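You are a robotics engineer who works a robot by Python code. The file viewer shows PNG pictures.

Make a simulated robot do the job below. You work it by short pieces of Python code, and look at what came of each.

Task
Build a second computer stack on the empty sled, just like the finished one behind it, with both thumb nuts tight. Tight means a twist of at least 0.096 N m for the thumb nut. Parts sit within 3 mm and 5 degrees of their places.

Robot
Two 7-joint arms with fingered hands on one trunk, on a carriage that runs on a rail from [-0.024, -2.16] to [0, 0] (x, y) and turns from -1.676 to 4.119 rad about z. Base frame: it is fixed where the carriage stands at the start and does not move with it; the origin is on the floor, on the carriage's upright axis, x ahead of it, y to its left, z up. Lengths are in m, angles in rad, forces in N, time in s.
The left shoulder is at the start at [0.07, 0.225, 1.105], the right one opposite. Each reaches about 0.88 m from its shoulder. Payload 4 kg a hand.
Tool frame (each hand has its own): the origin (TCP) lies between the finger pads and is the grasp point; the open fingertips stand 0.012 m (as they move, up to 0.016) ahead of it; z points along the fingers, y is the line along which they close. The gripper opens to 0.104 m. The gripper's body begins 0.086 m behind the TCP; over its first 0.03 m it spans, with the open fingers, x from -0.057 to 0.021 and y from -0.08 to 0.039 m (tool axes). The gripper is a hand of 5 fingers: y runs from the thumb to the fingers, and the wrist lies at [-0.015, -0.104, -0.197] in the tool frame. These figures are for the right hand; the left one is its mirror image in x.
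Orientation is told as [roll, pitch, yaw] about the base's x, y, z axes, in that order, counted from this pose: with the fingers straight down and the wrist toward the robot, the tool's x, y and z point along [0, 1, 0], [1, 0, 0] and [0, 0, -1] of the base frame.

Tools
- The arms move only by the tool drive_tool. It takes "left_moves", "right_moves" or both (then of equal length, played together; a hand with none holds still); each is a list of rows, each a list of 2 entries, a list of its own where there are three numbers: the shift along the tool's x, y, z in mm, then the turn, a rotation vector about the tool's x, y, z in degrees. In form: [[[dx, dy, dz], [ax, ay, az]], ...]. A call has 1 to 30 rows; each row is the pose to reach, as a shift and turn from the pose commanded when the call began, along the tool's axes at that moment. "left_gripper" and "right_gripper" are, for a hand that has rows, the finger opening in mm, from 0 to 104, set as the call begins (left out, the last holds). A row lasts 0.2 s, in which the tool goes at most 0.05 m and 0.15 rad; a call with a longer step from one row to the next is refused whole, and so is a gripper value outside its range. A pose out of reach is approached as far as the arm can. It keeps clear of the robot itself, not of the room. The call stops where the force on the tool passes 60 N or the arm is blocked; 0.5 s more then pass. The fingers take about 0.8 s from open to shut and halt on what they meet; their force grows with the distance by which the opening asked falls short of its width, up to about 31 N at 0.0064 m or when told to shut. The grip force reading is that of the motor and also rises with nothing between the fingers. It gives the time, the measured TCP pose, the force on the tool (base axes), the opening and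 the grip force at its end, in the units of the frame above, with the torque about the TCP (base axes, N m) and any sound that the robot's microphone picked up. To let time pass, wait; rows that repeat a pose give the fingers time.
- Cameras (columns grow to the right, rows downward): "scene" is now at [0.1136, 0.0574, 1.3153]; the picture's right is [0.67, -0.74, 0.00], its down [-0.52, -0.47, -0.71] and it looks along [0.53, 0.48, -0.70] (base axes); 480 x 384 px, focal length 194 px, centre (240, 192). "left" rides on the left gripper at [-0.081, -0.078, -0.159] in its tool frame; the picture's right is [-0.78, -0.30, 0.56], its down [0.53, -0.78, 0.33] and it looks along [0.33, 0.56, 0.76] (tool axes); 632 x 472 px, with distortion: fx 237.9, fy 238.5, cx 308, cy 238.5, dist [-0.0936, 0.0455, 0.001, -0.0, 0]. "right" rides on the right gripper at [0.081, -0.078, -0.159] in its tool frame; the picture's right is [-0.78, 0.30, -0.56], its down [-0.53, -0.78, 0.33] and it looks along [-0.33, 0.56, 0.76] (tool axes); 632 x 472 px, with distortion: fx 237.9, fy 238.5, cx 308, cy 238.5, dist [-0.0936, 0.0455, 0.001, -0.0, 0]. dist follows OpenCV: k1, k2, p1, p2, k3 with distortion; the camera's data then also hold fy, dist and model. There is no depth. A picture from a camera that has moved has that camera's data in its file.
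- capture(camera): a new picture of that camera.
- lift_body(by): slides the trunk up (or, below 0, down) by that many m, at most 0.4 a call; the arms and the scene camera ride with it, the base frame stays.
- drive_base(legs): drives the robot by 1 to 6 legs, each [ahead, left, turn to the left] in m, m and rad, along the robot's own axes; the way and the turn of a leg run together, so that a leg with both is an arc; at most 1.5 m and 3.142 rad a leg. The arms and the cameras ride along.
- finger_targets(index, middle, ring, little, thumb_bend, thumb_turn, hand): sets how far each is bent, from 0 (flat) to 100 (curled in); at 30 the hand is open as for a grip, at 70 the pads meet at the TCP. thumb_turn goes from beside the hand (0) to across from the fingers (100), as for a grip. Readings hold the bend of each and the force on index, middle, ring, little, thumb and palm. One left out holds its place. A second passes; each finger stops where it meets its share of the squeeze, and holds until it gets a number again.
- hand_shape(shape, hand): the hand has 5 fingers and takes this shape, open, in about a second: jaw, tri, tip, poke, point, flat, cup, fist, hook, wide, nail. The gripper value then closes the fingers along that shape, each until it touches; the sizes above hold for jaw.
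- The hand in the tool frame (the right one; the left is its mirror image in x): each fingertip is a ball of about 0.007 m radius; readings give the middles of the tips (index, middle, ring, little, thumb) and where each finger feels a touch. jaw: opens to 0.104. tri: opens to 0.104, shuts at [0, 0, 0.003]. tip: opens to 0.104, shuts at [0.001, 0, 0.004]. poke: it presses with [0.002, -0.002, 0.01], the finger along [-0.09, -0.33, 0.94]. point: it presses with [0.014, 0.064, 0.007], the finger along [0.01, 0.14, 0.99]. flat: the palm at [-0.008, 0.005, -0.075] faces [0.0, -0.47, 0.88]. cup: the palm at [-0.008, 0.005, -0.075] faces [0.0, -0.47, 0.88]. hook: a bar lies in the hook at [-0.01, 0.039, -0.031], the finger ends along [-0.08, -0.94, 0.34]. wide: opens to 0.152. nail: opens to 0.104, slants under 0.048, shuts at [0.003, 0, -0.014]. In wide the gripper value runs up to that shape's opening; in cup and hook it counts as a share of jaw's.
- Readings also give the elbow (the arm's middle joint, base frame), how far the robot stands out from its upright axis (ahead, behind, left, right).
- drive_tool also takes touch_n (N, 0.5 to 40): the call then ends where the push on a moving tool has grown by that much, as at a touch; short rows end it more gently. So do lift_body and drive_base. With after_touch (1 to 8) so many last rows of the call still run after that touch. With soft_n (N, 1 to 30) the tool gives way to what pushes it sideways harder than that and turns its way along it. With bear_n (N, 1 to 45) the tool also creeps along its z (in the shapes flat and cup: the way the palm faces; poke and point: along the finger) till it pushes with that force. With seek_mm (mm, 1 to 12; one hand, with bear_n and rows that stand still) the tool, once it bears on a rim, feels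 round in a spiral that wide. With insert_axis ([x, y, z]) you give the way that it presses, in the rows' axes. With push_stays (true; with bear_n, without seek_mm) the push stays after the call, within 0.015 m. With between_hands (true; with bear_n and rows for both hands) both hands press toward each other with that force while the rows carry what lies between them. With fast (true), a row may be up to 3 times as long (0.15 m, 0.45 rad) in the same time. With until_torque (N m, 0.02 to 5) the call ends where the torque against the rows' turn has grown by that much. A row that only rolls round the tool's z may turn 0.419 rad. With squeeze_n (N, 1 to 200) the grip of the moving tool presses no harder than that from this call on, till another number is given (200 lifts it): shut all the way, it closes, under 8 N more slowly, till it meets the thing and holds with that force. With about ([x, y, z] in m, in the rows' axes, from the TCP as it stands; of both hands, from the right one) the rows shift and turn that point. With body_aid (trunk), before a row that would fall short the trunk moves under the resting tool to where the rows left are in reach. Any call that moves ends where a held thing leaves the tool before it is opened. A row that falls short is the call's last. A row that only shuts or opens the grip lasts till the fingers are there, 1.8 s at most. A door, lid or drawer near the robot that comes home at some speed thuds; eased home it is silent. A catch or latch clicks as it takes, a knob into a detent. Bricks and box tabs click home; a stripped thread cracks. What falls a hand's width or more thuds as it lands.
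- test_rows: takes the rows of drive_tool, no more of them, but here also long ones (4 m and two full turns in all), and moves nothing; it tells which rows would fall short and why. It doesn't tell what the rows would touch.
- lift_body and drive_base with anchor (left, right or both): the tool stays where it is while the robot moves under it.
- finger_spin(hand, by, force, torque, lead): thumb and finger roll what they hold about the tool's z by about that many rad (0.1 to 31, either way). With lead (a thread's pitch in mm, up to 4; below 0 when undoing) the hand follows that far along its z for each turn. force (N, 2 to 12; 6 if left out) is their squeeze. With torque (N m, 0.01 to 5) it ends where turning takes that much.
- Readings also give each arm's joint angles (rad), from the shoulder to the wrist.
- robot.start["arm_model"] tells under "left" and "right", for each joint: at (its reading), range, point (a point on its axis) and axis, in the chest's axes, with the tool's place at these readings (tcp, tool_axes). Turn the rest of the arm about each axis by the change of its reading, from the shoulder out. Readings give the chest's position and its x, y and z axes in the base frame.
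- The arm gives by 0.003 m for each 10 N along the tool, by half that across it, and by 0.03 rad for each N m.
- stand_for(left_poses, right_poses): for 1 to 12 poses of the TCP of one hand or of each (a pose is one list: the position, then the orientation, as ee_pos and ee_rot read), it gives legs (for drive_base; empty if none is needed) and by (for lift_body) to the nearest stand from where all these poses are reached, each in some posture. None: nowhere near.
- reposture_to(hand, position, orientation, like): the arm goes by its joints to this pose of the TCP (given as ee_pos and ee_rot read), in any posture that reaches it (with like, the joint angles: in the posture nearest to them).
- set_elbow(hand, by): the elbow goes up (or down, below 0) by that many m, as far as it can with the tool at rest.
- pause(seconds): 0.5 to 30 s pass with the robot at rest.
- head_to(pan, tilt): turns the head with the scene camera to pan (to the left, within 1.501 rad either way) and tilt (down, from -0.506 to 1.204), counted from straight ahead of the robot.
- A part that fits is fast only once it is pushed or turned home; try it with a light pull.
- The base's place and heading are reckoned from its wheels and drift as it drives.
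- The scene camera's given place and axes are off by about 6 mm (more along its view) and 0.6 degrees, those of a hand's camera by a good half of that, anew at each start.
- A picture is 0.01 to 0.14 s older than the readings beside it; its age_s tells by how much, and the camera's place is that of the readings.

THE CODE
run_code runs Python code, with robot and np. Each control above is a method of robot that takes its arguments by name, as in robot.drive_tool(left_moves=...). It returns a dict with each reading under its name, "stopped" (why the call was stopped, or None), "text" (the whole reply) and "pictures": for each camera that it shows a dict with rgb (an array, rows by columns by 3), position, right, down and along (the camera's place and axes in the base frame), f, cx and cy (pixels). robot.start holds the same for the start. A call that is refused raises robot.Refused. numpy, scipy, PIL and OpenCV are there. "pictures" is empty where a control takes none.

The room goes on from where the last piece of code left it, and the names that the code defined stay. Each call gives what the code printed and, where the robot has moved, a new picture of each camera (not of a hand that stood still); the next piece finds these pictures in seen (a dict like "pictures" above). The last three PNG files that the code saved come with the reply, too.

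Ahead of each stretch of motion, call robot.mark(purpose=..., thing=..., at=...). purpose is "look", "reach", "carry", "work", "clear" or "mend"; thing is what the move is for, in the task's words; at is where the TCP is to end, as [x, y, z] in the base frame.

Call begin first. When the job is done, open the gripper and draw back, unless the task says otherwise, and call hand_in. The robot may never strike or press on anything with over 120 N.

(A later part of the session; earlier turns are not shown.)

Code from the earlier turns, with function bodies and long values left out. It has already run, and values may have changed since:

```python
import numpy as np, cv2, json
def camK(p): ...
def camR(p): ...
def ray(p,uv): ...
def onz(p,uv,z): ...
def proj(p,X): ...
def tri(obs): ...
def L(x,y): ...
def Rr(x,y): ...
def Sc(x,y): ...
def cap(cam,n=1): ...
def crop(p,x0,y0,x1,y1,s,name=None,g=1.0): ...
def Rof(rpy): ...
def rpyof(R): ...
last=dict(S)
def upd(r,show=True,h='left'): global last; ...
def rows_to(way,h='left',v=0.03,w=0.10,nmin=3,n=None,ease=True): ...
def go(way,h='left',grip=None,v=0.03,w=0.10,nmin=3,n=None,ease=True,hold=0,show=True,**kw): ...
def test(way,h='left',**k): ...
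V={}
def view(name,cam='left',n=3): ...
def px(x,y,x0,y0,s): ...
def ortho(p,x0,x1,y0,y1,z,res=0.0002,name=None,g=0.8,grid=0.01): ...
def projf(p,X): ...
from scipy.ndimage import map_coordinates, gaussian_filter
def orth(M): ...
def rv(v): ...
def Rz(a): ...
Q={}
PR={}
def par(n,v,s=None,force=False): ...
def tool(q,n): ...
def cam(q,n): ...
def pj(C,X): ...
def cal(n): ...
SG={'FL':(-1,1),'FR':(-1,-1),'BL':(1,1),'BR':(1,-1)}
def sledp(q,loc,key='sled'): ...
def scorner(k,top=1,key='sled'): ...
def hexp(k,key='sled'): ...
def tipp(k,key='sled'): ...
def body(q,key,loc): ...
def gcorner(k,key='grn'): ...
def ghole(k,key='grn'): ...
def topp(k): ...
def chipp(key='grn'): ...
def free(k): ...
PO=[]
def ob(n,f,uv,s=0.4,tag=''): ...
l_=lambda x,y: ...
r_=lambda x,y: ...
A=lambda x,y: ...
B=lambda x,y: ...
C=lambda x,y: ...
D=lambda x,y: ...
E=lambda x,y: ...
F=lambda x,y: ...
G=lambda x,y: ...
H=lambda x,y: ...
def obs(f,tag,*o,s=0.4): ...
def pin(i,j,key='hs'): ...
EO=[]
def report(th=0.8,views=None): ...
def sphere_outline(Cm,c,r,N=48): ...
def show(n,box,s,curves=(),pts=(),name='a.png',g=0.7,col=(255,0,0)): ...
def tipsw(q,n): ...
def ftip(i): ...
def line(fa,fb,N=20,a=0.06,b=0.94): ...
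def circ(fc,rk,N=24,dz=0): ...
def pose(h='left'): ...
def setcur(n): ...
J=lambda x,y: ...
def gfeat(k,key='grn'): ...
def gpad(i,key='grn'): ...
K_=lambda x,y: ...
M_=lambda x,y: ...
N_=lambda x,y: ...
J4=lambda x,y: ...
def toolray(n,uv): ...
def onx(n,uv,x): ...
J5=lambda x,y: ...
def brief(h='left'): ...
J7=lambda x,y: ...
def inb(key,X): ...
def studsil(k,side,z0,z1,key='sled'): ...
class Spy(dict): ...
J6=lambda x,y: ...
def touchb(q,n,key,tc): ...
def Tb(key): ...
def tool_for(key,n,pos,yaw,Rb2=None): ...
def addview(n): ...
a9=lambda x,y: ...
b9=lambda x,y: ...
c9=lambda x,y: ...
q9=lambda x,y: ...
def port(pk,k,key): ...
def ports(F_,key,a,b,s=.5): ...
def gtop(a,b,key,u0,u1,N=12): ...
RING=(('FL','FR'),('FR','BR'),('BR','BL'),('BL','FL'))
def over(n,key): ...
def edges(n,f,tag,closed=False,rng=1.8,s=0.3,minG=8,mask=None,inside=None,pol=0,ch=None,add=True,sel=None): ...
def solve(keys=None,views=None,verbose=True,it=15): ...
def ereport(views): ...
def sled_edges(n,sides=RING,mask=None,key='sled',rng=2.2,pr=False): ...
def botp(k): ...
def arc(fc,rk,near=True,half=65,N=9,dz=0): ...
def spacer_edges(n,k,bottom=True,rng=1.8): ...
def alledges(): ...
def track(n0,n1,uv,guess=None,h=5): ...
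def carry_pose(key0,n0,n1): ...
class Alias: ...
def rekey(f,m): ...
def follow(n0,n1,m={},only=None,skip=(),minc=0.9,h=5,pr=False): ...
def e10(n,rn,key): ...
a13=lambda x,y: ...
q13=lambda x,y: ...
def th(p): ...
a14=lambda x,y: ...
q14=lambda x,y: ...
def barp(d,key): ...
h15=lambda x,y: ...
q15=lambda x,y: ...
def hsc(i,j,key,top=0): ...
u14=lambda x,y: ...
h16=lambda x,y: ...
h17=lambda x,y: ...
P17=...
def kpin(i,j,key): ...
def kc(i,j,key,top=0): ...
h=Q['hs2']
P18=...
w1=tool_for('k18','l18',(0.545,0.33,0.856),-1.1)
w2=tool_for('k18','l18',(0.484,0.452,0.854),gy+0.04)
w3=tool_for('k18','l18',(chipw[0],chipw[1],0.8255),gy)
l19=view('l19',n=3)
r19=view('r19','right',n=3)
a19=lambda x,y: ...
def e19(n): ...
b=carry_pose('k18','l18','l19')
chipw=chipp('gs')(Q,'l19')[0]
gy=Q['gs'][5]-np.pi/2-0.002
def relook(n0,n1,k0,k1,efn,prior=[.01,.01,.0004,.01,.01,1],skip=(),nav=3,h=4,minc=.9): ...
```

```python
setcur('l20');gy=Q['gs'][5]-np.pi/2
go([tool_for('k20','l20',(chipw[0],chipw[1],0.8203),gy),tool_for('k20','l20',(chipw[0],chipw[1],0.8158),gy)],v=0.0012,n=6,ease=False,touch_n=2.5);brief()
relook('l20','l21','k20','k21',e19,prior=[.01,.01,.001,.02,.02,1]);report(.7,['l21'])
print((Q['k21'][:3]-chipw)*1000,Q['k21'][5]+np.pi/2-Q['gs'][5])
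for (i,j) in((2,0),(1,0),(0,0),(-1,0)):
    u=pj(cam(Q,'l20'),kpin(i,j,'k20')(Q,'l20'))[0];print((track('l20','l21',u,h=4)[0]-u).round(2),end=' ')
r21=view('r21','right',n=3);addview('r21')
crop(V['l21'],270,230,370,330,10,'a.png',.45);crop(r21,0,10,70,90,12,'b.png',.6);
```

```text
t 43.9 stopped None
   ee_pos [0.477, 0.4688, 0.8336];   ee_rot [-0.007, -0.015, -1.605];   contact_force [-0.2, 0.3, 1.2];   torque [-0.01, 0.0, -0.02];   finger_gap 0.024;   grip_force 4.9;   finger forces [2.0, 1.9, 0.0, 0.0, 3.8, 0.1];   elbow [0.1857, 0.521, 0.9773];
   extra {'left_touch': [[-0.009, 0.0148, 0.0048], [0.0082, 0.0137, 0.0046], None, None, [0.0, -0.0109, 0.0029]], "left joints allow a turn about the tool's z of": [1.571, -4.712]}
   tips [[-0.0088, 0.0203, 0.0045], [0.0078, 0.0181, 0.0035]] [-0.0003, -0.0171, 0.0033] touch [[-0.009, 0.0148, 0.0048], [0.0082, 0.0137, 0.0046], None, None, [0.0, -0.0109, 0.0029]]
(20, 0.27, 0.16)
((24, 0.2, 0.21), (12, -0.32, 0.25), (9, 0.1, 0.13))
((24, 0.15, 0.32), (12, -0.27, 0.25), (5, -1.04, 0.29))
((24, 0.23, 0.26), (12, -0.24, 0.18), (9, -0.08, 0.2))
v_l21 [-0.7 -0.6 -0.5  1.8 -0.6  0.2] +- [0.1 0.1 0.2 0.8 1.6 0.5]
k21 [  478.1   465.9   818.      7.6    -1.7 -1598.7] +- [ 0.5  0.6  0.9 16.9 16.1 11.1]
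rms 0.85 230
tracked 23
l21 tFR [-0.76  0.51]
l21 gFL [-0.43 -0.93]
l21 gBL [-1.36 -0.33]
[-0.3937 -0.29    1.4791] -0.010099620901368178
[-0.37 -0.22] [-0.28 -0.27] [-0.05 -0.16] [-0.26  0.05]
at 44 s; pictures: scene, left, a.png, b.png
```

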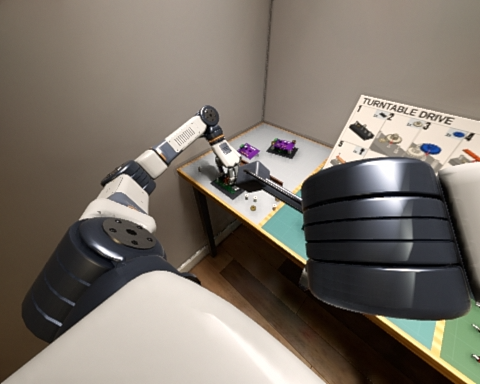

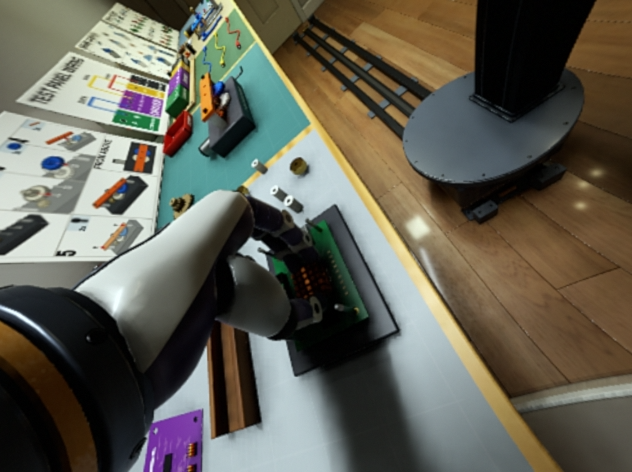

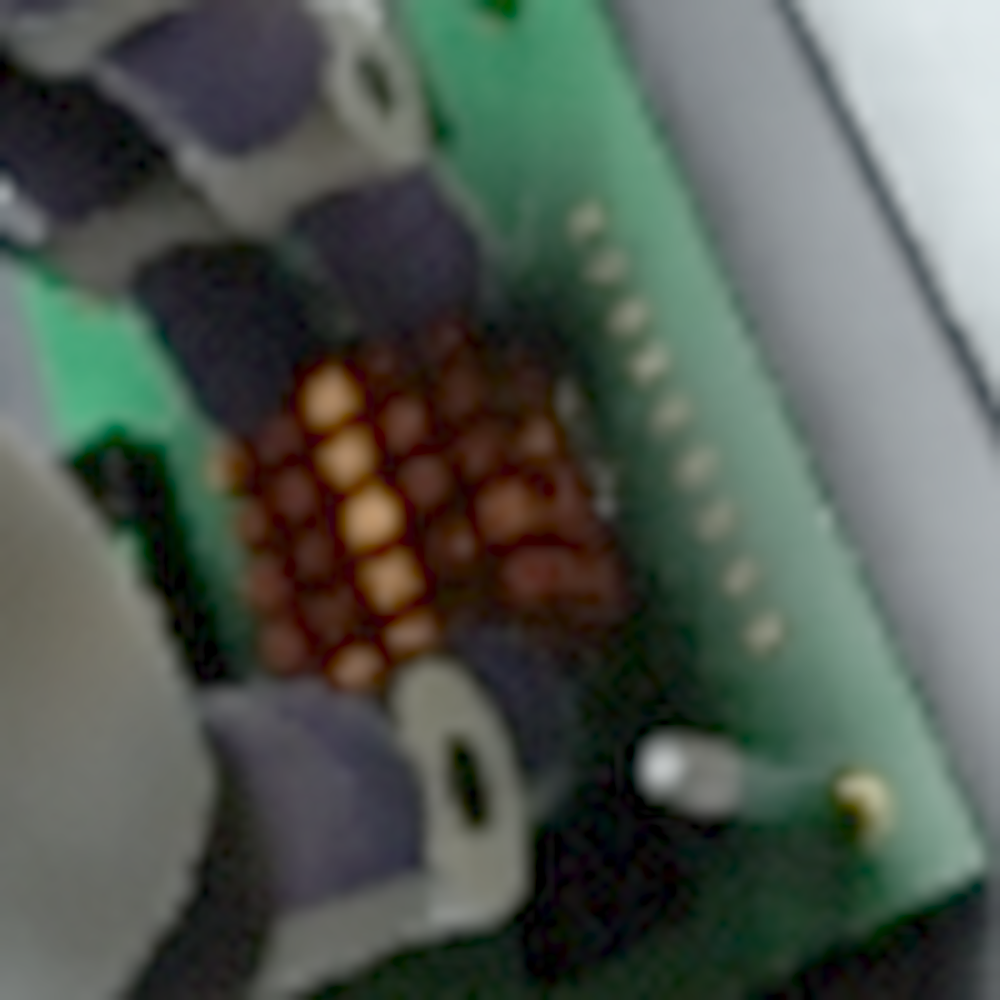

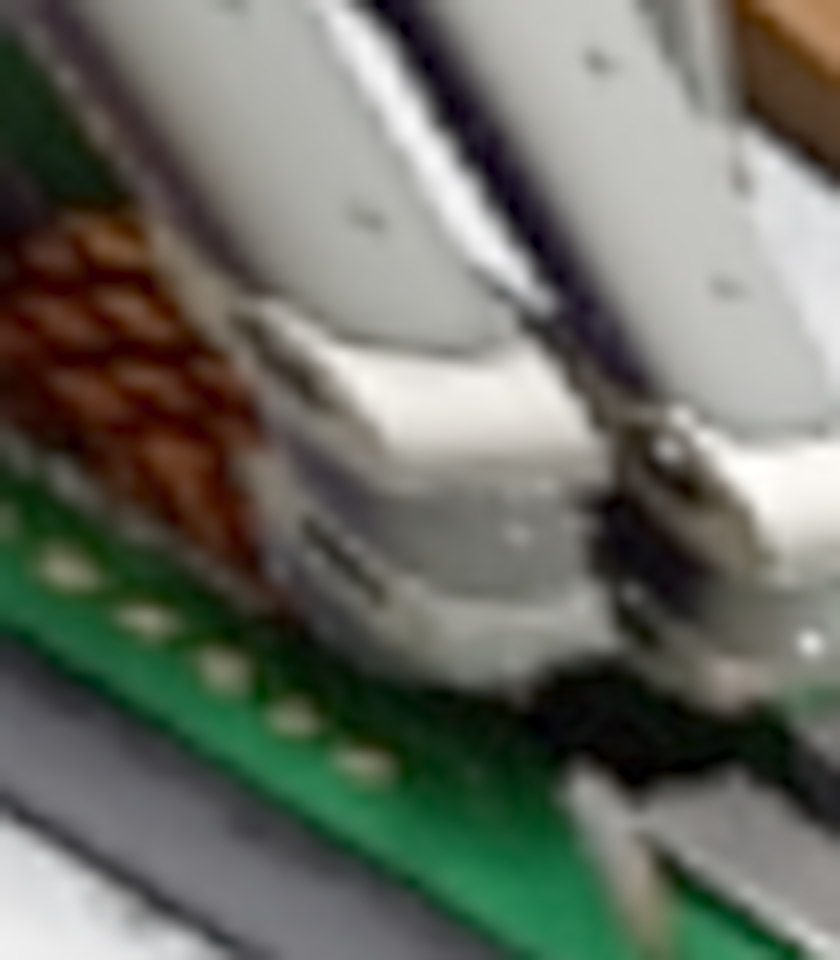

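```python
setcur('l21');t,R=pose()
go([(t+[0.0005,0.0004,-0.0008],None)],n=2,hold=2);brief()
relook('l21','l22','k21','k22',e19,prior=[.01,.01,.001,.02,.02,1]);report(.7,['l22'])
print((Q['k22'][:3]-chipw)*1000,Q['k22'][5]+np.pi/2-Q['gs'][5],tool(Q,'l22')[0]-tool(Q,'l21')[0])
for (i,j) in((2,0),(1,0),(0,0),(-1,0)):
    u=pj(cam(Q,'l20'),kpin(i,j,'k20')(Q,'l20'))[0];print((track('l20','l22',u,h=4)[0]-u).round(2),end=' ')
```

```text
t 44.8 stopped None
   ee_pos [0.4772, 0.4672, 0.8299];   ee_rot [-0.007, -0.013, -1.605];   contact_force [1.3, -0.2, 3.3];   torque [0.0, 0.0, -0.02];   finger_gap 0.0249;   grip_force 5.2;   finger forces [2.1, 2.3, 0.1, 0.0, 5.0, 0.0];   elbow [0.1878, 0.5178, 0.9779];
   extra {'left_mean force': [0.93, 0.33, 2.93], 'left_touch': [[-0.0087, 0.0136, 0.0031], [0.008, 0.0141, 0.0032], None, None, [-0.0003, -0.0126, 0.0033]], 'right_mean force': [0.12, -0.29, 0.35], "left joints allow a turn about the tool's z of": [1.571, -4.712], 'heard': 'snap'}
   tips [[-0.0088, 0.0203, 0.0045], [0.0078, 0.0181, 0.0035]] [-0.0015, -0.018, 0.0032] touch [[-0.0087, 0.0136, 0.0031], [0.008, 0.0141, 0.0032], None, None, [-0.0003, -0.0126, 0.0033]]
(20, 0.27, 0.13)
((24, 0.07, 0.31), (12, -0.26, 0.38), (9, 0.12, 0.27))
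((24, 0.21, 0.33), (12, -0.22, 0.59), (6, -0.63, 0.65))
((24, 0.25, 0.32), (12, -0.23, 0.39), (9, 0.21, 0.12))
v_l22 [-0.5  0.1  1.2  0.1 -1.1  0.3] +- [0.1 0.1 0.2 0.8 1.6 0.5]
k22 [  478.7   465.8   817.5     9.7    -6.3 -1605.3] +- [ 0.5  0.6  0.9 17.6 16.9 13.9]
rms 0.87 229
tracked 22
l22 tFL [-0.49 -0.6 ]
l22 tFR [-0.77  0.48]
l22 gFL [-0.35 -0.82]
l22 gBL [-1.41 -0.5 ]
[ 0.1625 -0.4162  0.9736] -0.016726358046983858 [ 0.0002  0.0002 -0.0006]
[-0.93 -0.44] [-0.69 -0.37] [-0.75 -0.03] [-0.92 -0.24]
at 45 s; pictures: scene
```

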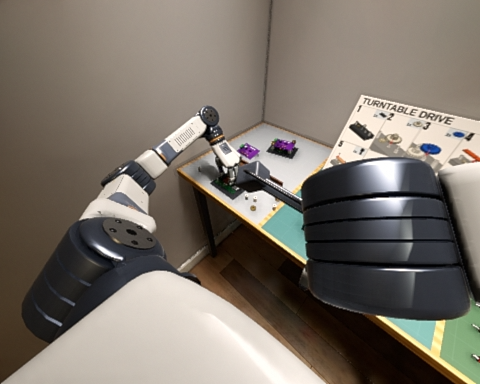

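```python
setcur('l22');t,R=pose()
robot.mark(purpose="clear",thing="heat sink",at=[t[0],t[1],0.865])
go([(t+[0,0,0.001],None)],grip=35,n=1,show=False)
sp=Q['sp1']
robot.mark(purpose="reach",thing="first spacer",at=[sp[0],sp[1],0.816])
t,R=pose()
go([(t+[0,0,0.034],(0,0,-1.52)),((0.474,0.41,0.872),(0,0,-0.7)),((sp[0],sp[1],0.85),(0,0,0))],v=0.02,w=0.115)
upd(robot.hand_shape(shape='tip',hand='left'),False);print(last['left_fingertips'])
go([((sp[0],sp[1],0.834),(0,0,0))],grip=24,n=3);brief()
l23=view('l23',n=3);addview('l23');r23=view('r23','right',n=3);addview('r23')
show('l23',(260,220,380,340),9,[circ(topp('sp1'),'spr')(Q,'l23')],[tipsw(Q,'l23')],'a.png',.7);crop(r23,0,0,160,160,7,'b.png',.7);
```

```text
t 50.0 stopped None
   ee_pos [0.4721, 0.367, 0.8516];   ee_rot [-0.003, -0.006, 0.004];   contact_force [0.4, 0.1, 1.3];   torque [-0.02, 0.01, -0.01];   finger_gap 0.0352;   grip_force 0.0;   finger forces [0.0, 0.0, 0.0, 0.0, 0.0, 0.0];   elbow [0.0977, 0.5534, 1.0166];
   extra {"left joints allow a turn about the tool's z of": [3.665, -1.047]}
[[-0.0015, 0.0587, 0.0023], [0.009, -0.0035, -0.0422], [0.0257, -0.0071, -0.0549], [0.0352, -0.0081, -0.0624], [0.0006, -0.0589, 0.0026]]
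t 52.2 stopped None
   ee_pos [0.4725, 0.3661, 0.8332];   ee_rot [0.004, 0.002, -0.005];   contact_force [0.4, 0.0, 0.1];   torque [-0.01, 0.02, -0.02];   finger_gap 0.0385;   grip_force 0.0;   finger forces [0.0, 0.0, 0.0, 0.0, 0.0, 0.1];   elbow [0.0952, 0.5511, 1.0063];
   extra {"left joints allow a turn about the tool's z of": [3.665, -1.047]}
   tips [[-0.0003, 0.0216, 0.004], [0.0085, -0.0039, -0.0467]] [-0.0006, -0.0312, 0.0026] touch None
at 52 s; pictures: scene, left, a.png, b.png
```

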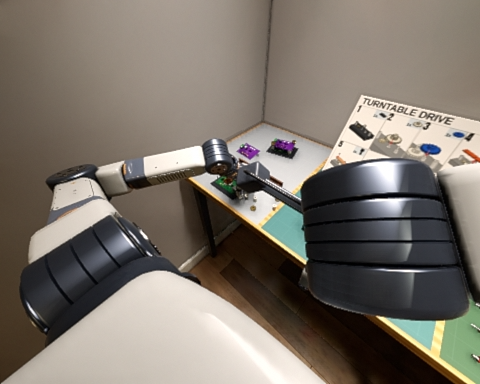

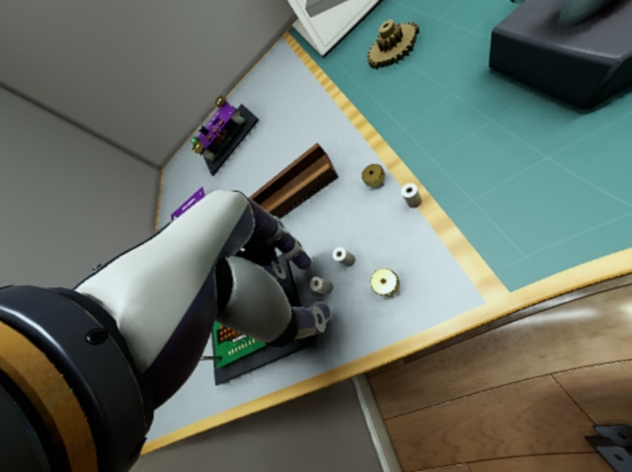

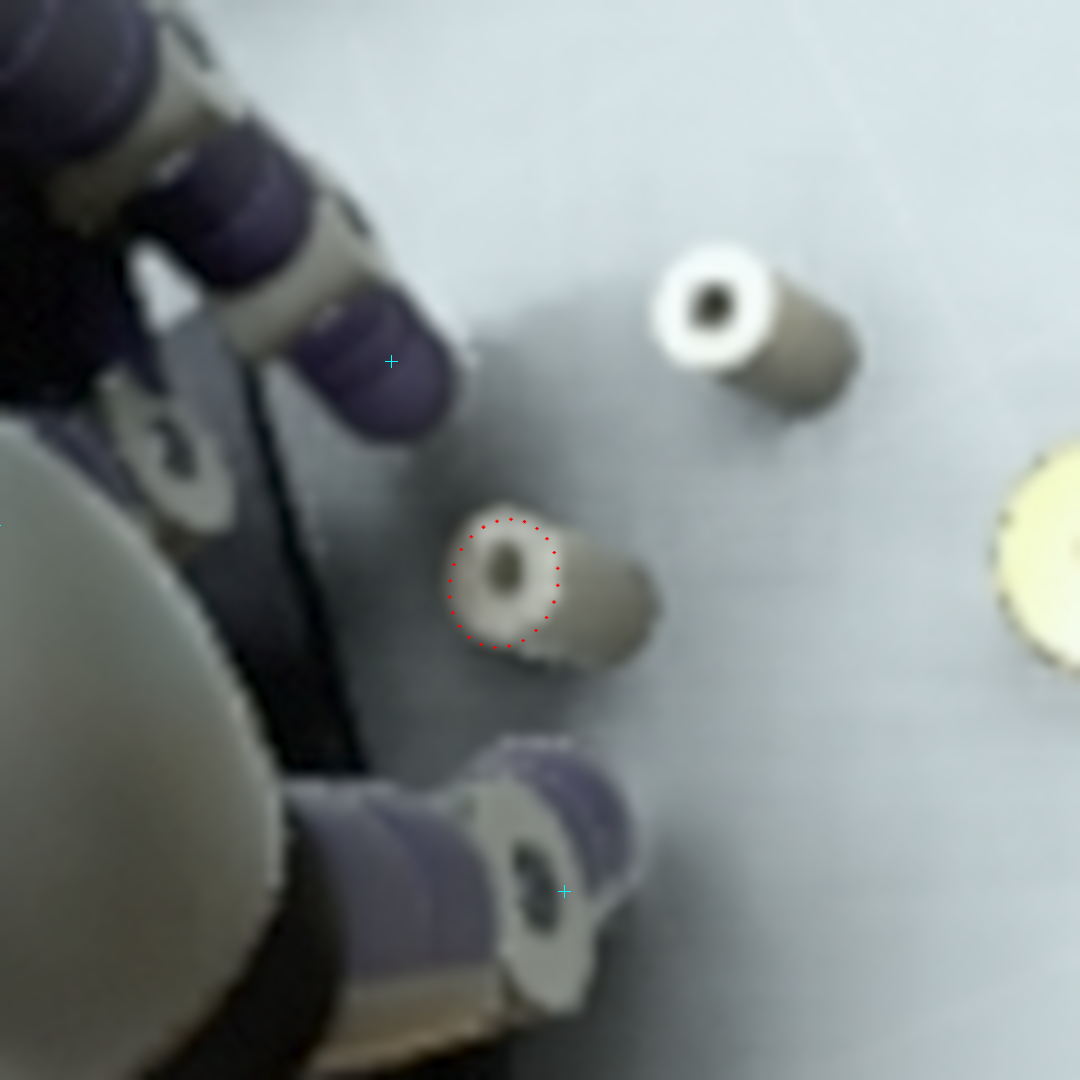

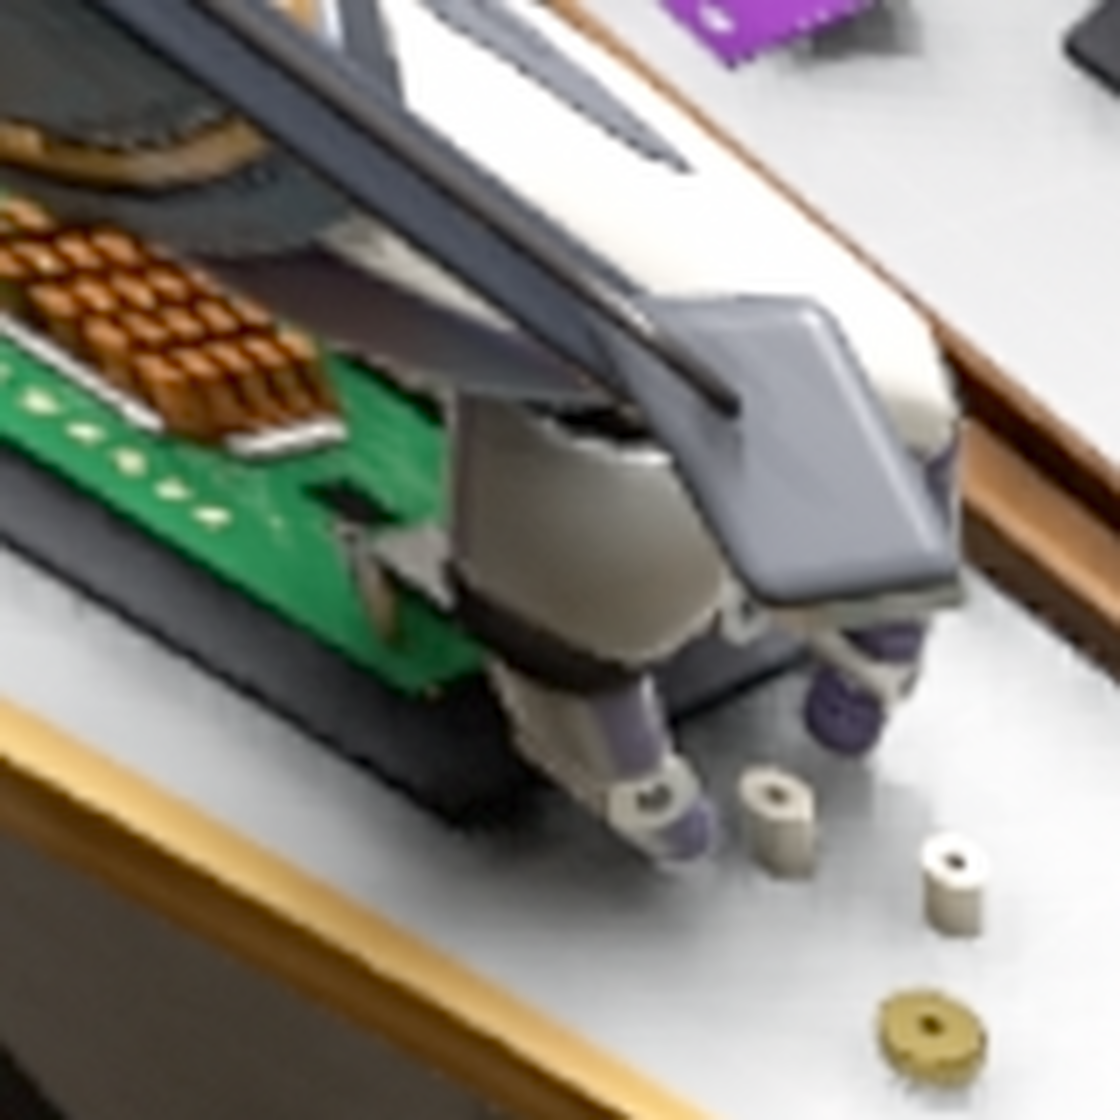

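```python
par('nutr',0.011,.003)
def nut_edges(n,k,rng=1.8):
    return edges(n,circ(topp(k),0.0019,10),k+'i',True,pol=1,rng=rng,s=.5)
def blob(n,uv,r=2.5,dark=True,search=3):
    """centre of a small dark (or bright) spot"""
    from scipy.ndimage import gaussian_laplace
    x0,y0=int(uv[0])-20,int(uv[1])-20
    im=V[n]['f32'][max(y0,0):y0+41,max(x0,0):x0+41].mean(2);x0=max(x0,0);y0=max(y0,0)
    Lg=gaussian_laplace(im.astype(float),r/1.414)*(1 if dark else -1)
    xs=np.arange(-search,search+.01,.05);X,Y=np.meshgrid(uv[0]-x0+xs,uv[1]-y0+xs)
    v=map_coordinates(Lg,[Y,X],order=3,mode='nearest');j=np.unravel_index(v.argmax(),v.shape)
    return np.array([X[j]+x0,Y[j]+y0]),float(v.max())
def holes(n,ks,s=.35,search=3,pr=True):
    PO[:]=[o for o in PO if not(o[0]==n and o[4] in ks)]
    for k in ks:
        X=topp(k)(Q,n);Cm=cam(Q,n);g=pj(Cm,X)[0];r=np.linalg.norm(pj(Cm,circ(topp(k),0.0021,8)(Q,n))-g,axis=1).mean()
        u,v=blob(n,g,r,search=search)
        if pr: print(k,(u-g).round(2),round(v,1),end=' | ')
        if v>2 and abs(u-g).max()<search-.1: ob(n,topp(k),u,s,k)
    if pr: print()
holes('l23',['sp1','sp2','sp3','nut1','nut2']);solve(['v_l23'],['l23'],verbose=False)
for k in '123': print(spacer_edges('l23','sp'+k))
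sled_edges('l23',RING[:1],mask=lambda uv:uv[:,0]<275)
solve(['v_l23','sp1'],None);ereport(['l23']);print(setcur('l23'))
def pinch_at(xy,z,yaw=0,off=(-0.0005,0.0005)):
    R=Rof((0,0,yaw));return np.array([xy[0],xy[1],z])-R@np.array([off[0],off[1],0]),R
go([pinch_at(Q['sp1'],0.8163)],v=0.005,n=5);brief()
l24=view('l24',n=2);addview('l24');holes('l24',['sp1','sp2','sp3','nut1','nut2']);solve(['v_l24'],['l24'])
t,R=tool(Q,'l24');print('spacer in tool',R.T@(topp('sp1')(Q,'l24')[0]-t)*1000)
show('l24',(260,220,380,340),9,[circ(topp('sp1'),'spr')(Q,'l24')],[tipsw(Q,'l24')],'a.png',.7);
```

```text
sp1 [ 0.55 -1.4 ] 20.4 | sp2 [-0.25 -0.75] 43.6 | sp3 [-0.2  -0.95] 39.0 | nut1 [-0.2 -1.2] 28.9 | nut2 [-0.45 -0.55] 22.9 | 
((24, 0.12, 0.26), (12, -0.15, 0.47), (9, 0.12, 0.16))
((24, -0.04, 0.35), (12, -0.23, 0.34), (9, -0.01, 0.23))
((24, 0.14, 0.23), (12, -0.36, 0.14), (9, -0.17, 0.09))
v_l23 [-0.9  0.1  0.4  3.   0.2 -1.4] +- [0.1 0.1 0.1 1.5 1.8 0.7]
sp1 [471.7 366.6] +- [0. 0.]
rms 0.93 659
l23 sp1o 24 -0.0 0.23 | l23 sp1i 12 0.02 0.52 | l23 sp1b 9 -0.18 0.16 | l23 sp2o 24 -0.16 0.29 | l23 sp2i 12 0.11 0.27 | l23 sp2b 9 -0.09 0.21 | l23 sp3o 24 0.01 0.17 | l23 sp3i 12 0.23 0.17 | l23 sp3b 9 -0.05 0.1 | l23 sFLFR 13 -0.05 0.38 | 
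(array([0.4708, 0.3663, 0.8332]), array([ 0.0078,  0.0021, -0.0065]))
t 54.0 stopped None
   ee_pos [0.4724, 0.3683, 0.8155];   ee_rot [0.0, -0.003, 0.004];   contact_force [0.8, -0.7, -0.4];   torque [0.01, 0.02, -0.04];   finger_gap 0.0235;   grip_force 0.1;   finger forces [0.0, 0.0, 0.0, 0.1, 0.0, 0.0];   elbow [0.091, 0.5468, 0.9994];
   extra {"left joints allow a turn about the tool's z of": [3.665, -1.047]}
   tips [[-0.0005, 0.0194, 0.004], [0.0085, -0.0039, -0.0467]] [-0.0004, -0.0203, 0.0029] touch None
sp1 [0.8 0.8] 17.9 | sp2 [0.3  0.85] 40.2 | sp3 [-0.15  0.9 ] 36.6 | nut1 [-0.1  0.5] 27.1 | nut2 [-0.15  1.  ] 20.4 | 
v_l24 [ 0.1 -0.3  0.9  0.4  0.1 -1. ] +- [0.3 0.1 0.4 1.9 1.9 1.6]
rms 0.5 10
spacer in tool [-0.8626 -0.5599 -3.9726]
at 54 s; pictures: scene, left, a.png
```

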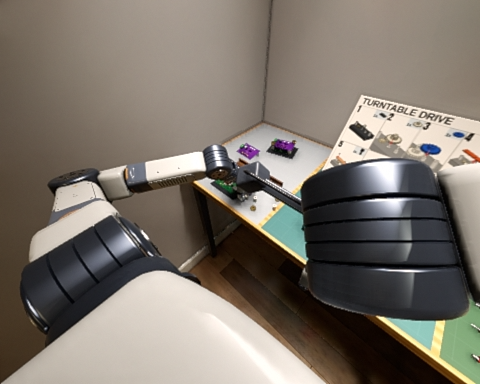

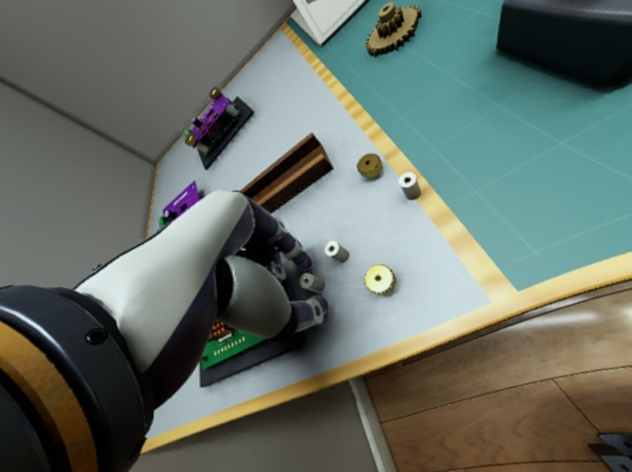

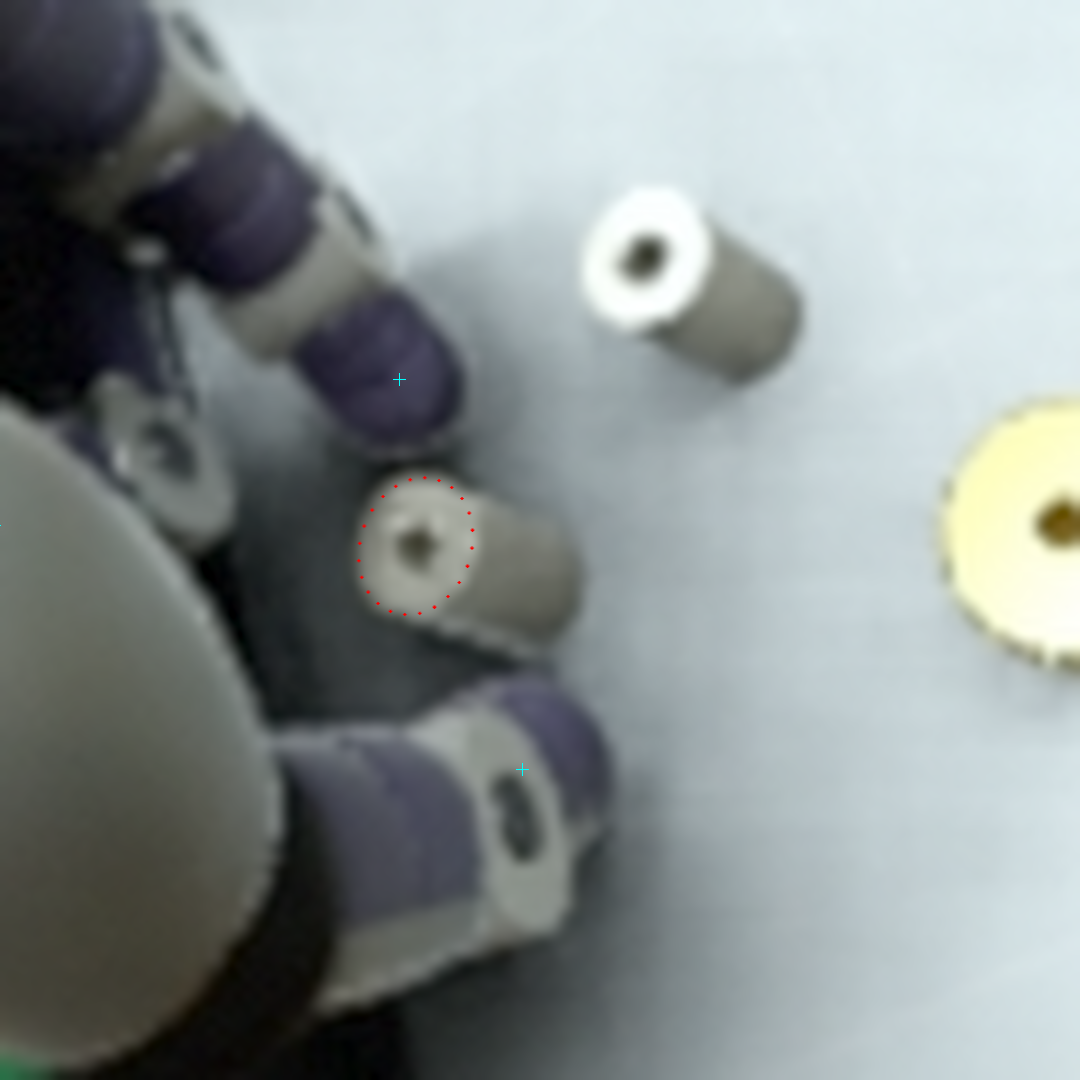

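```python
r=upd(robot.drive_tool(left_moves=[[[0,0,0],[0,0,0]]],left_gripper=0,squeeze_n=4));brief()
l25=view('l25',n=3);addview('l25');holes('l25',['sp2','sp3','nut1','nut2']);solve(['v_l25'],['l25'])
show('l25',(285,255,345,315),16,[circ(topp('sp1'),'spr')(Q,'l25'),circ(botp('sp1'),'spr')(Q,'l25')],[tipsw(Q,'l25')],'a.png',.7);
```

```text
t 55.4 stopped None
   ee_pos [0.4724, 0.3683, 0.816];   ee_rot [0.0, -0.004, 0.004];   contact_force [-0.1, 0.7, 1.0];   torque [-0.02, 0.0, 0.0];   finger_gap 0.0017;   grip_force 3.7;   finger forces [5.6, 0.0, 0.0, 0.0, 5.4, 0.0];   elbow [0.091, 0.5468, 0.9994];
   extra {'left_mean force': [0.05, 0.02, 0.21], 'left_touch': [[0.0002, 0.0054, 0.005], None, None, None, [-0.0002, -0.0053, 0.0043]], 'right_mean force': [0.15, 0.19, 0.17], "left joints allow a turn about the tool's z of": [3.665, -1.047]}
   tips [[-0.0009, 0.0104, 0.0053], [0.0091, -0.0026, -0.0524]] [0.0002, -0.0105, 0.0031] touch [[0.0002, 0.0054, 0.005], None, None, None, [-0.0002, -0.0053, 0.0043]]
sp2 [0.3  0.85] 39.5 | sp3 [-0.3   0.95] 36.1 | nut1 [-0.3   0.55] 26.9 | nut2 [-0.35  1.  ] 19.6 | 
v_l25 [ 0.1 -0.5  0.7  0.  -0.  -0.6] +- [0.3 0.1 0.5 1.9 1.9 1.7]
rms 0.43 8
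at 55 s; pictures: scene, left, a.png
```

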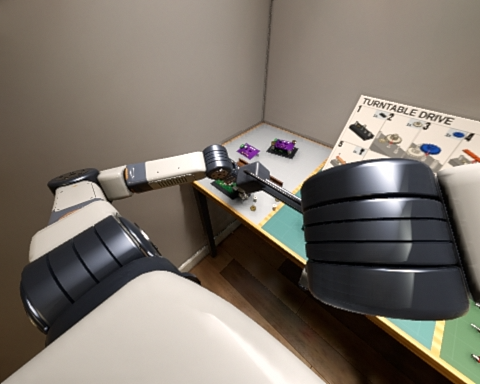

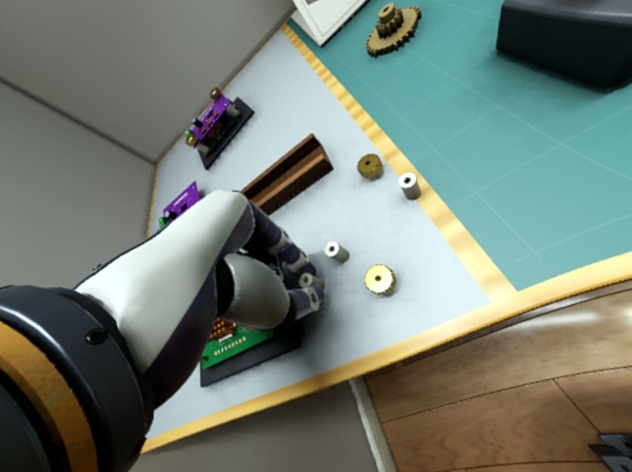

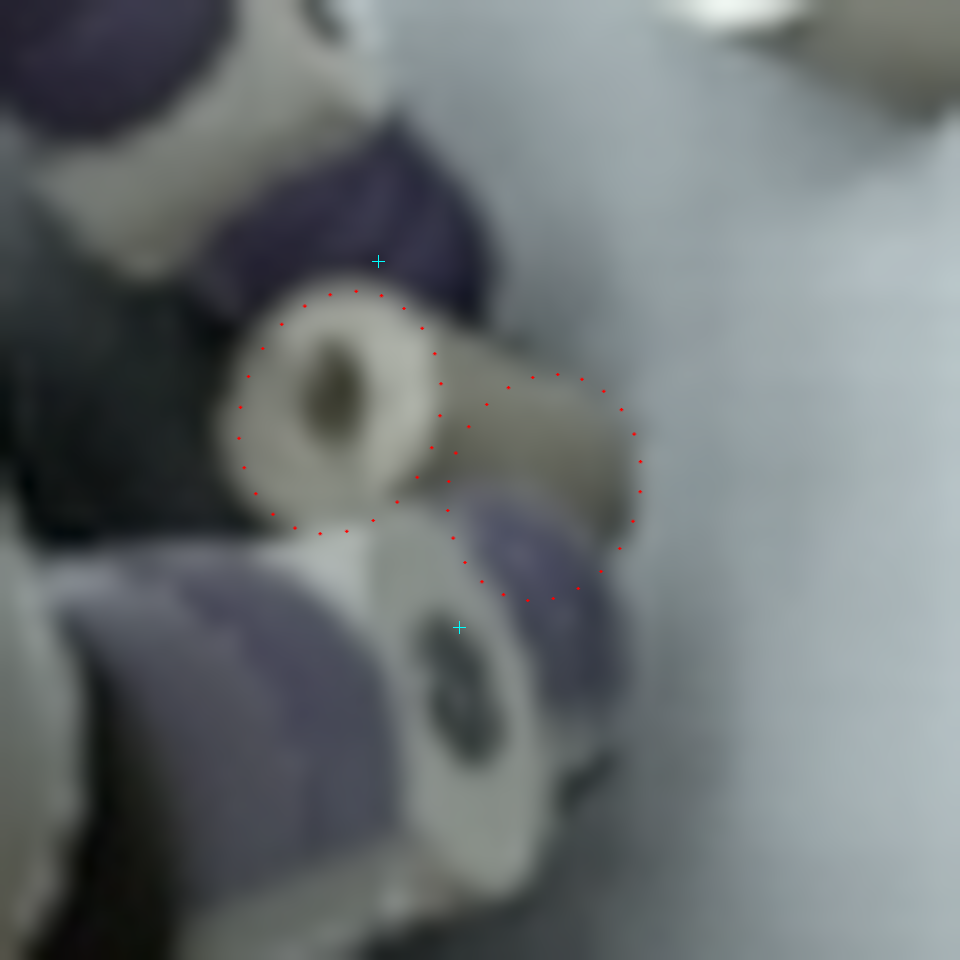

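```python
def cyl_c(key,hk=None): return lambda q,n:body(q,key,[0,0,0 if hk is None else q[hk][0]])
def cyl_ring(key,rk,hk=None,N=24,a0=None,half=None):
    def f(q,n):
        r=q[rk][0] if isinstance(rk,str) else rk;z=0 if hk is None else (q[hk][0] if isinstance(hk,str) else hk)
        if half is None: a=np.linspace(0,2*np.pi,N,endpoint=False)
        else:
            d=cam(q,n)[0]-q[key][:3];a=np.arctan2(d[1],d[0])-q[key][5]+a0+np.radians(np.linspace(-half,half,N))
        return body(q,key,np.stack([r*np.cos(a),r*np.sin(a),0*a+z],1))
    return f
def cyl_side(key,rk,side,z0,z1,N=8):
    def f(q,n):
        r=q[rk][0] if isinstance(rk,str) else rk;d=cam(q,n)[0]-q[key][:3];a=np.arctan2(d[1],d[0])-q[key][5]+side*np.arccos(r/np.hypot(d[0],d[1]))
        return body(q,key,np.stack([np.full(N,r*np.cos(a)),np.full(N,r*np.sin(a)),np.linspace(z0,z1,N)],1))
    return f
def held_spacer(n,key,pr=True):
    g=pj(cam(Q,n),cyl_c(key,'sph')(Q,n))[0];u,v=blob(n,g,2.5,search=2.5)
    PO[:]=[o for o in PO if not(o[0]==n and o[4]=='hs_hole')];ob(n,cyl_c(key,'sph'),u,.3,'hs_hole')
    c=cyl_c(key)(Q,n);mid=(c+cyl_c(key,'sph')(Q,n))/2
    a=edges(n,cyl_ring(key,'spr','sph'),'hs_o',True,pol=-1,minG=8,rng=1.5,s=.4)
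    b=edges(n,cyl_ring(key,'spr',None,9,0.35,50),'hs_b',inside=c,minG=5,rng=1.5,s=.4)
    d=edges(n,cyl_side(key,'spr',1,0.001,0.008,6),'hs_s',inside=mid,minG=5,rng=1.5,s=.4)
    if pr: print('hole',(u-g).round(2),round(v),a,b,d)
def showheld(n,key,name='a.png',box=(285,255,365,335),s=13,g=.6,stud=None):
    cs=[cyl_ring(key,'spr','sph')(Q,n),cyl_ring(key,'spr',None)(Q,n)]+[cyl_side(key,'spr',s_,0,.019)(Q,n) for s_ in(-1,1)]
    if stud: cs+=[studsil(stud,s_,.003,.024)(Q,n) for s_ in(-1,1)]
    show(n,box,s,cs,[tipp(stud)(Q,n),cyl_c(key)(Q,n)] if stud else [],name,g)
par('s25',[*Q['sp1'],Q['zt'][0],0,0,0],[.003,.003,.0003,.03,.03,1e-6],force=True)
for i in range(2): held_spacer('l25','s25');solve(['s25'],['l25'])
setcur('l25');tp=tipp('FR')(Q,'l25')[0];print(tp)
def place_for(key,n,pos,level=0.0):
    t,R=tool(Q,n);b,Rb=Tb(key);s=Q[key];D=rv(-level*(Rz(s[5])@np.array([s[3],s[4],0])))
    return np.array(pos)+D@(t-b),D@R
b=Q['s25'][:3]
robot.mark(purpose="carry",thing="first spacer",at=place_for('s25','l25',tp+[0,0,-0.016])[0].tolist())
go([place_for('s25','l25',b+[0,0.001,0.025]),place_for('s25','l25',[0.462,0.395,0.848]),place_for('s25','l25',tp+[0,0,0.005])],v=0.013);brief()
l26=view('l26',n=3);addview('l26');r26=view('r26','right',n=3);addview('r26')
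par('s26',carry_pose('s25','l25','l26'),[.003,.003,.0004,.03,.03,1e-6],force=True)
showheld('l26','s26',stud='FR');crop(r26,0,20,130,125,9,'b.png',.7);
```

```text
hole [-0.1  -0.95] 15 (20, 0.13, 0.55) (9, 0.24, 0.39) (6, -0.7, 0.08)
s25 [470.9 366.8 801.   -4.5  66.3   0. ] +- [ 0.2  0.2  0.3  9.6 12.   0. ]
rms 1.04 37
hole [ 0.35 -0.5 ] 15 (21, 0.17, 0.24) (9, 0.22, 0.5) (6, -0.17, 0.16)
s25 [470.9 366.8 801.   -2.3  69.1   0. ] +- [ 0.2  0.2  0.3  9.4 12.1  0. ]
rms 0.98 38
[0.4547 0.4211 0.8378]
t 57.6 stopped None
   ee_pos [0.4561, 0.4207, 0.8576];   ee_rot [-0.007, 0.001, 0.003];   contact_force [-1.0, -0.7, -0.6];   torque [0.03, -0.02, 0.02];   finger_gap 0.0008;   grip_force 4.4;   finger forces [5.4, 0.1, 0.1, 0.0, 5.3, 0.0];   elbow [0.0548, 0.5546, 1.0172];
   extra {'left_touch': [[-0.0002, 0.0049, 0.0052], None, None, None, [0.0003, -0.0061, 0.0041]], "left joints allow a turn about the tool's z of": [3.316, -1.222]}
   tips [[-0.0009, 0.0104, 0.0053], [0.0077, -0.0042, -0.0538]] [0.0005, -0.0118, 0.0043] touch [[-0.0002, 0.0049, 0.0052], None, None, None, [0.0003, -0.0061, 0.0041]]
at 58 s; pictures: scene, left, a.png, b.png
```

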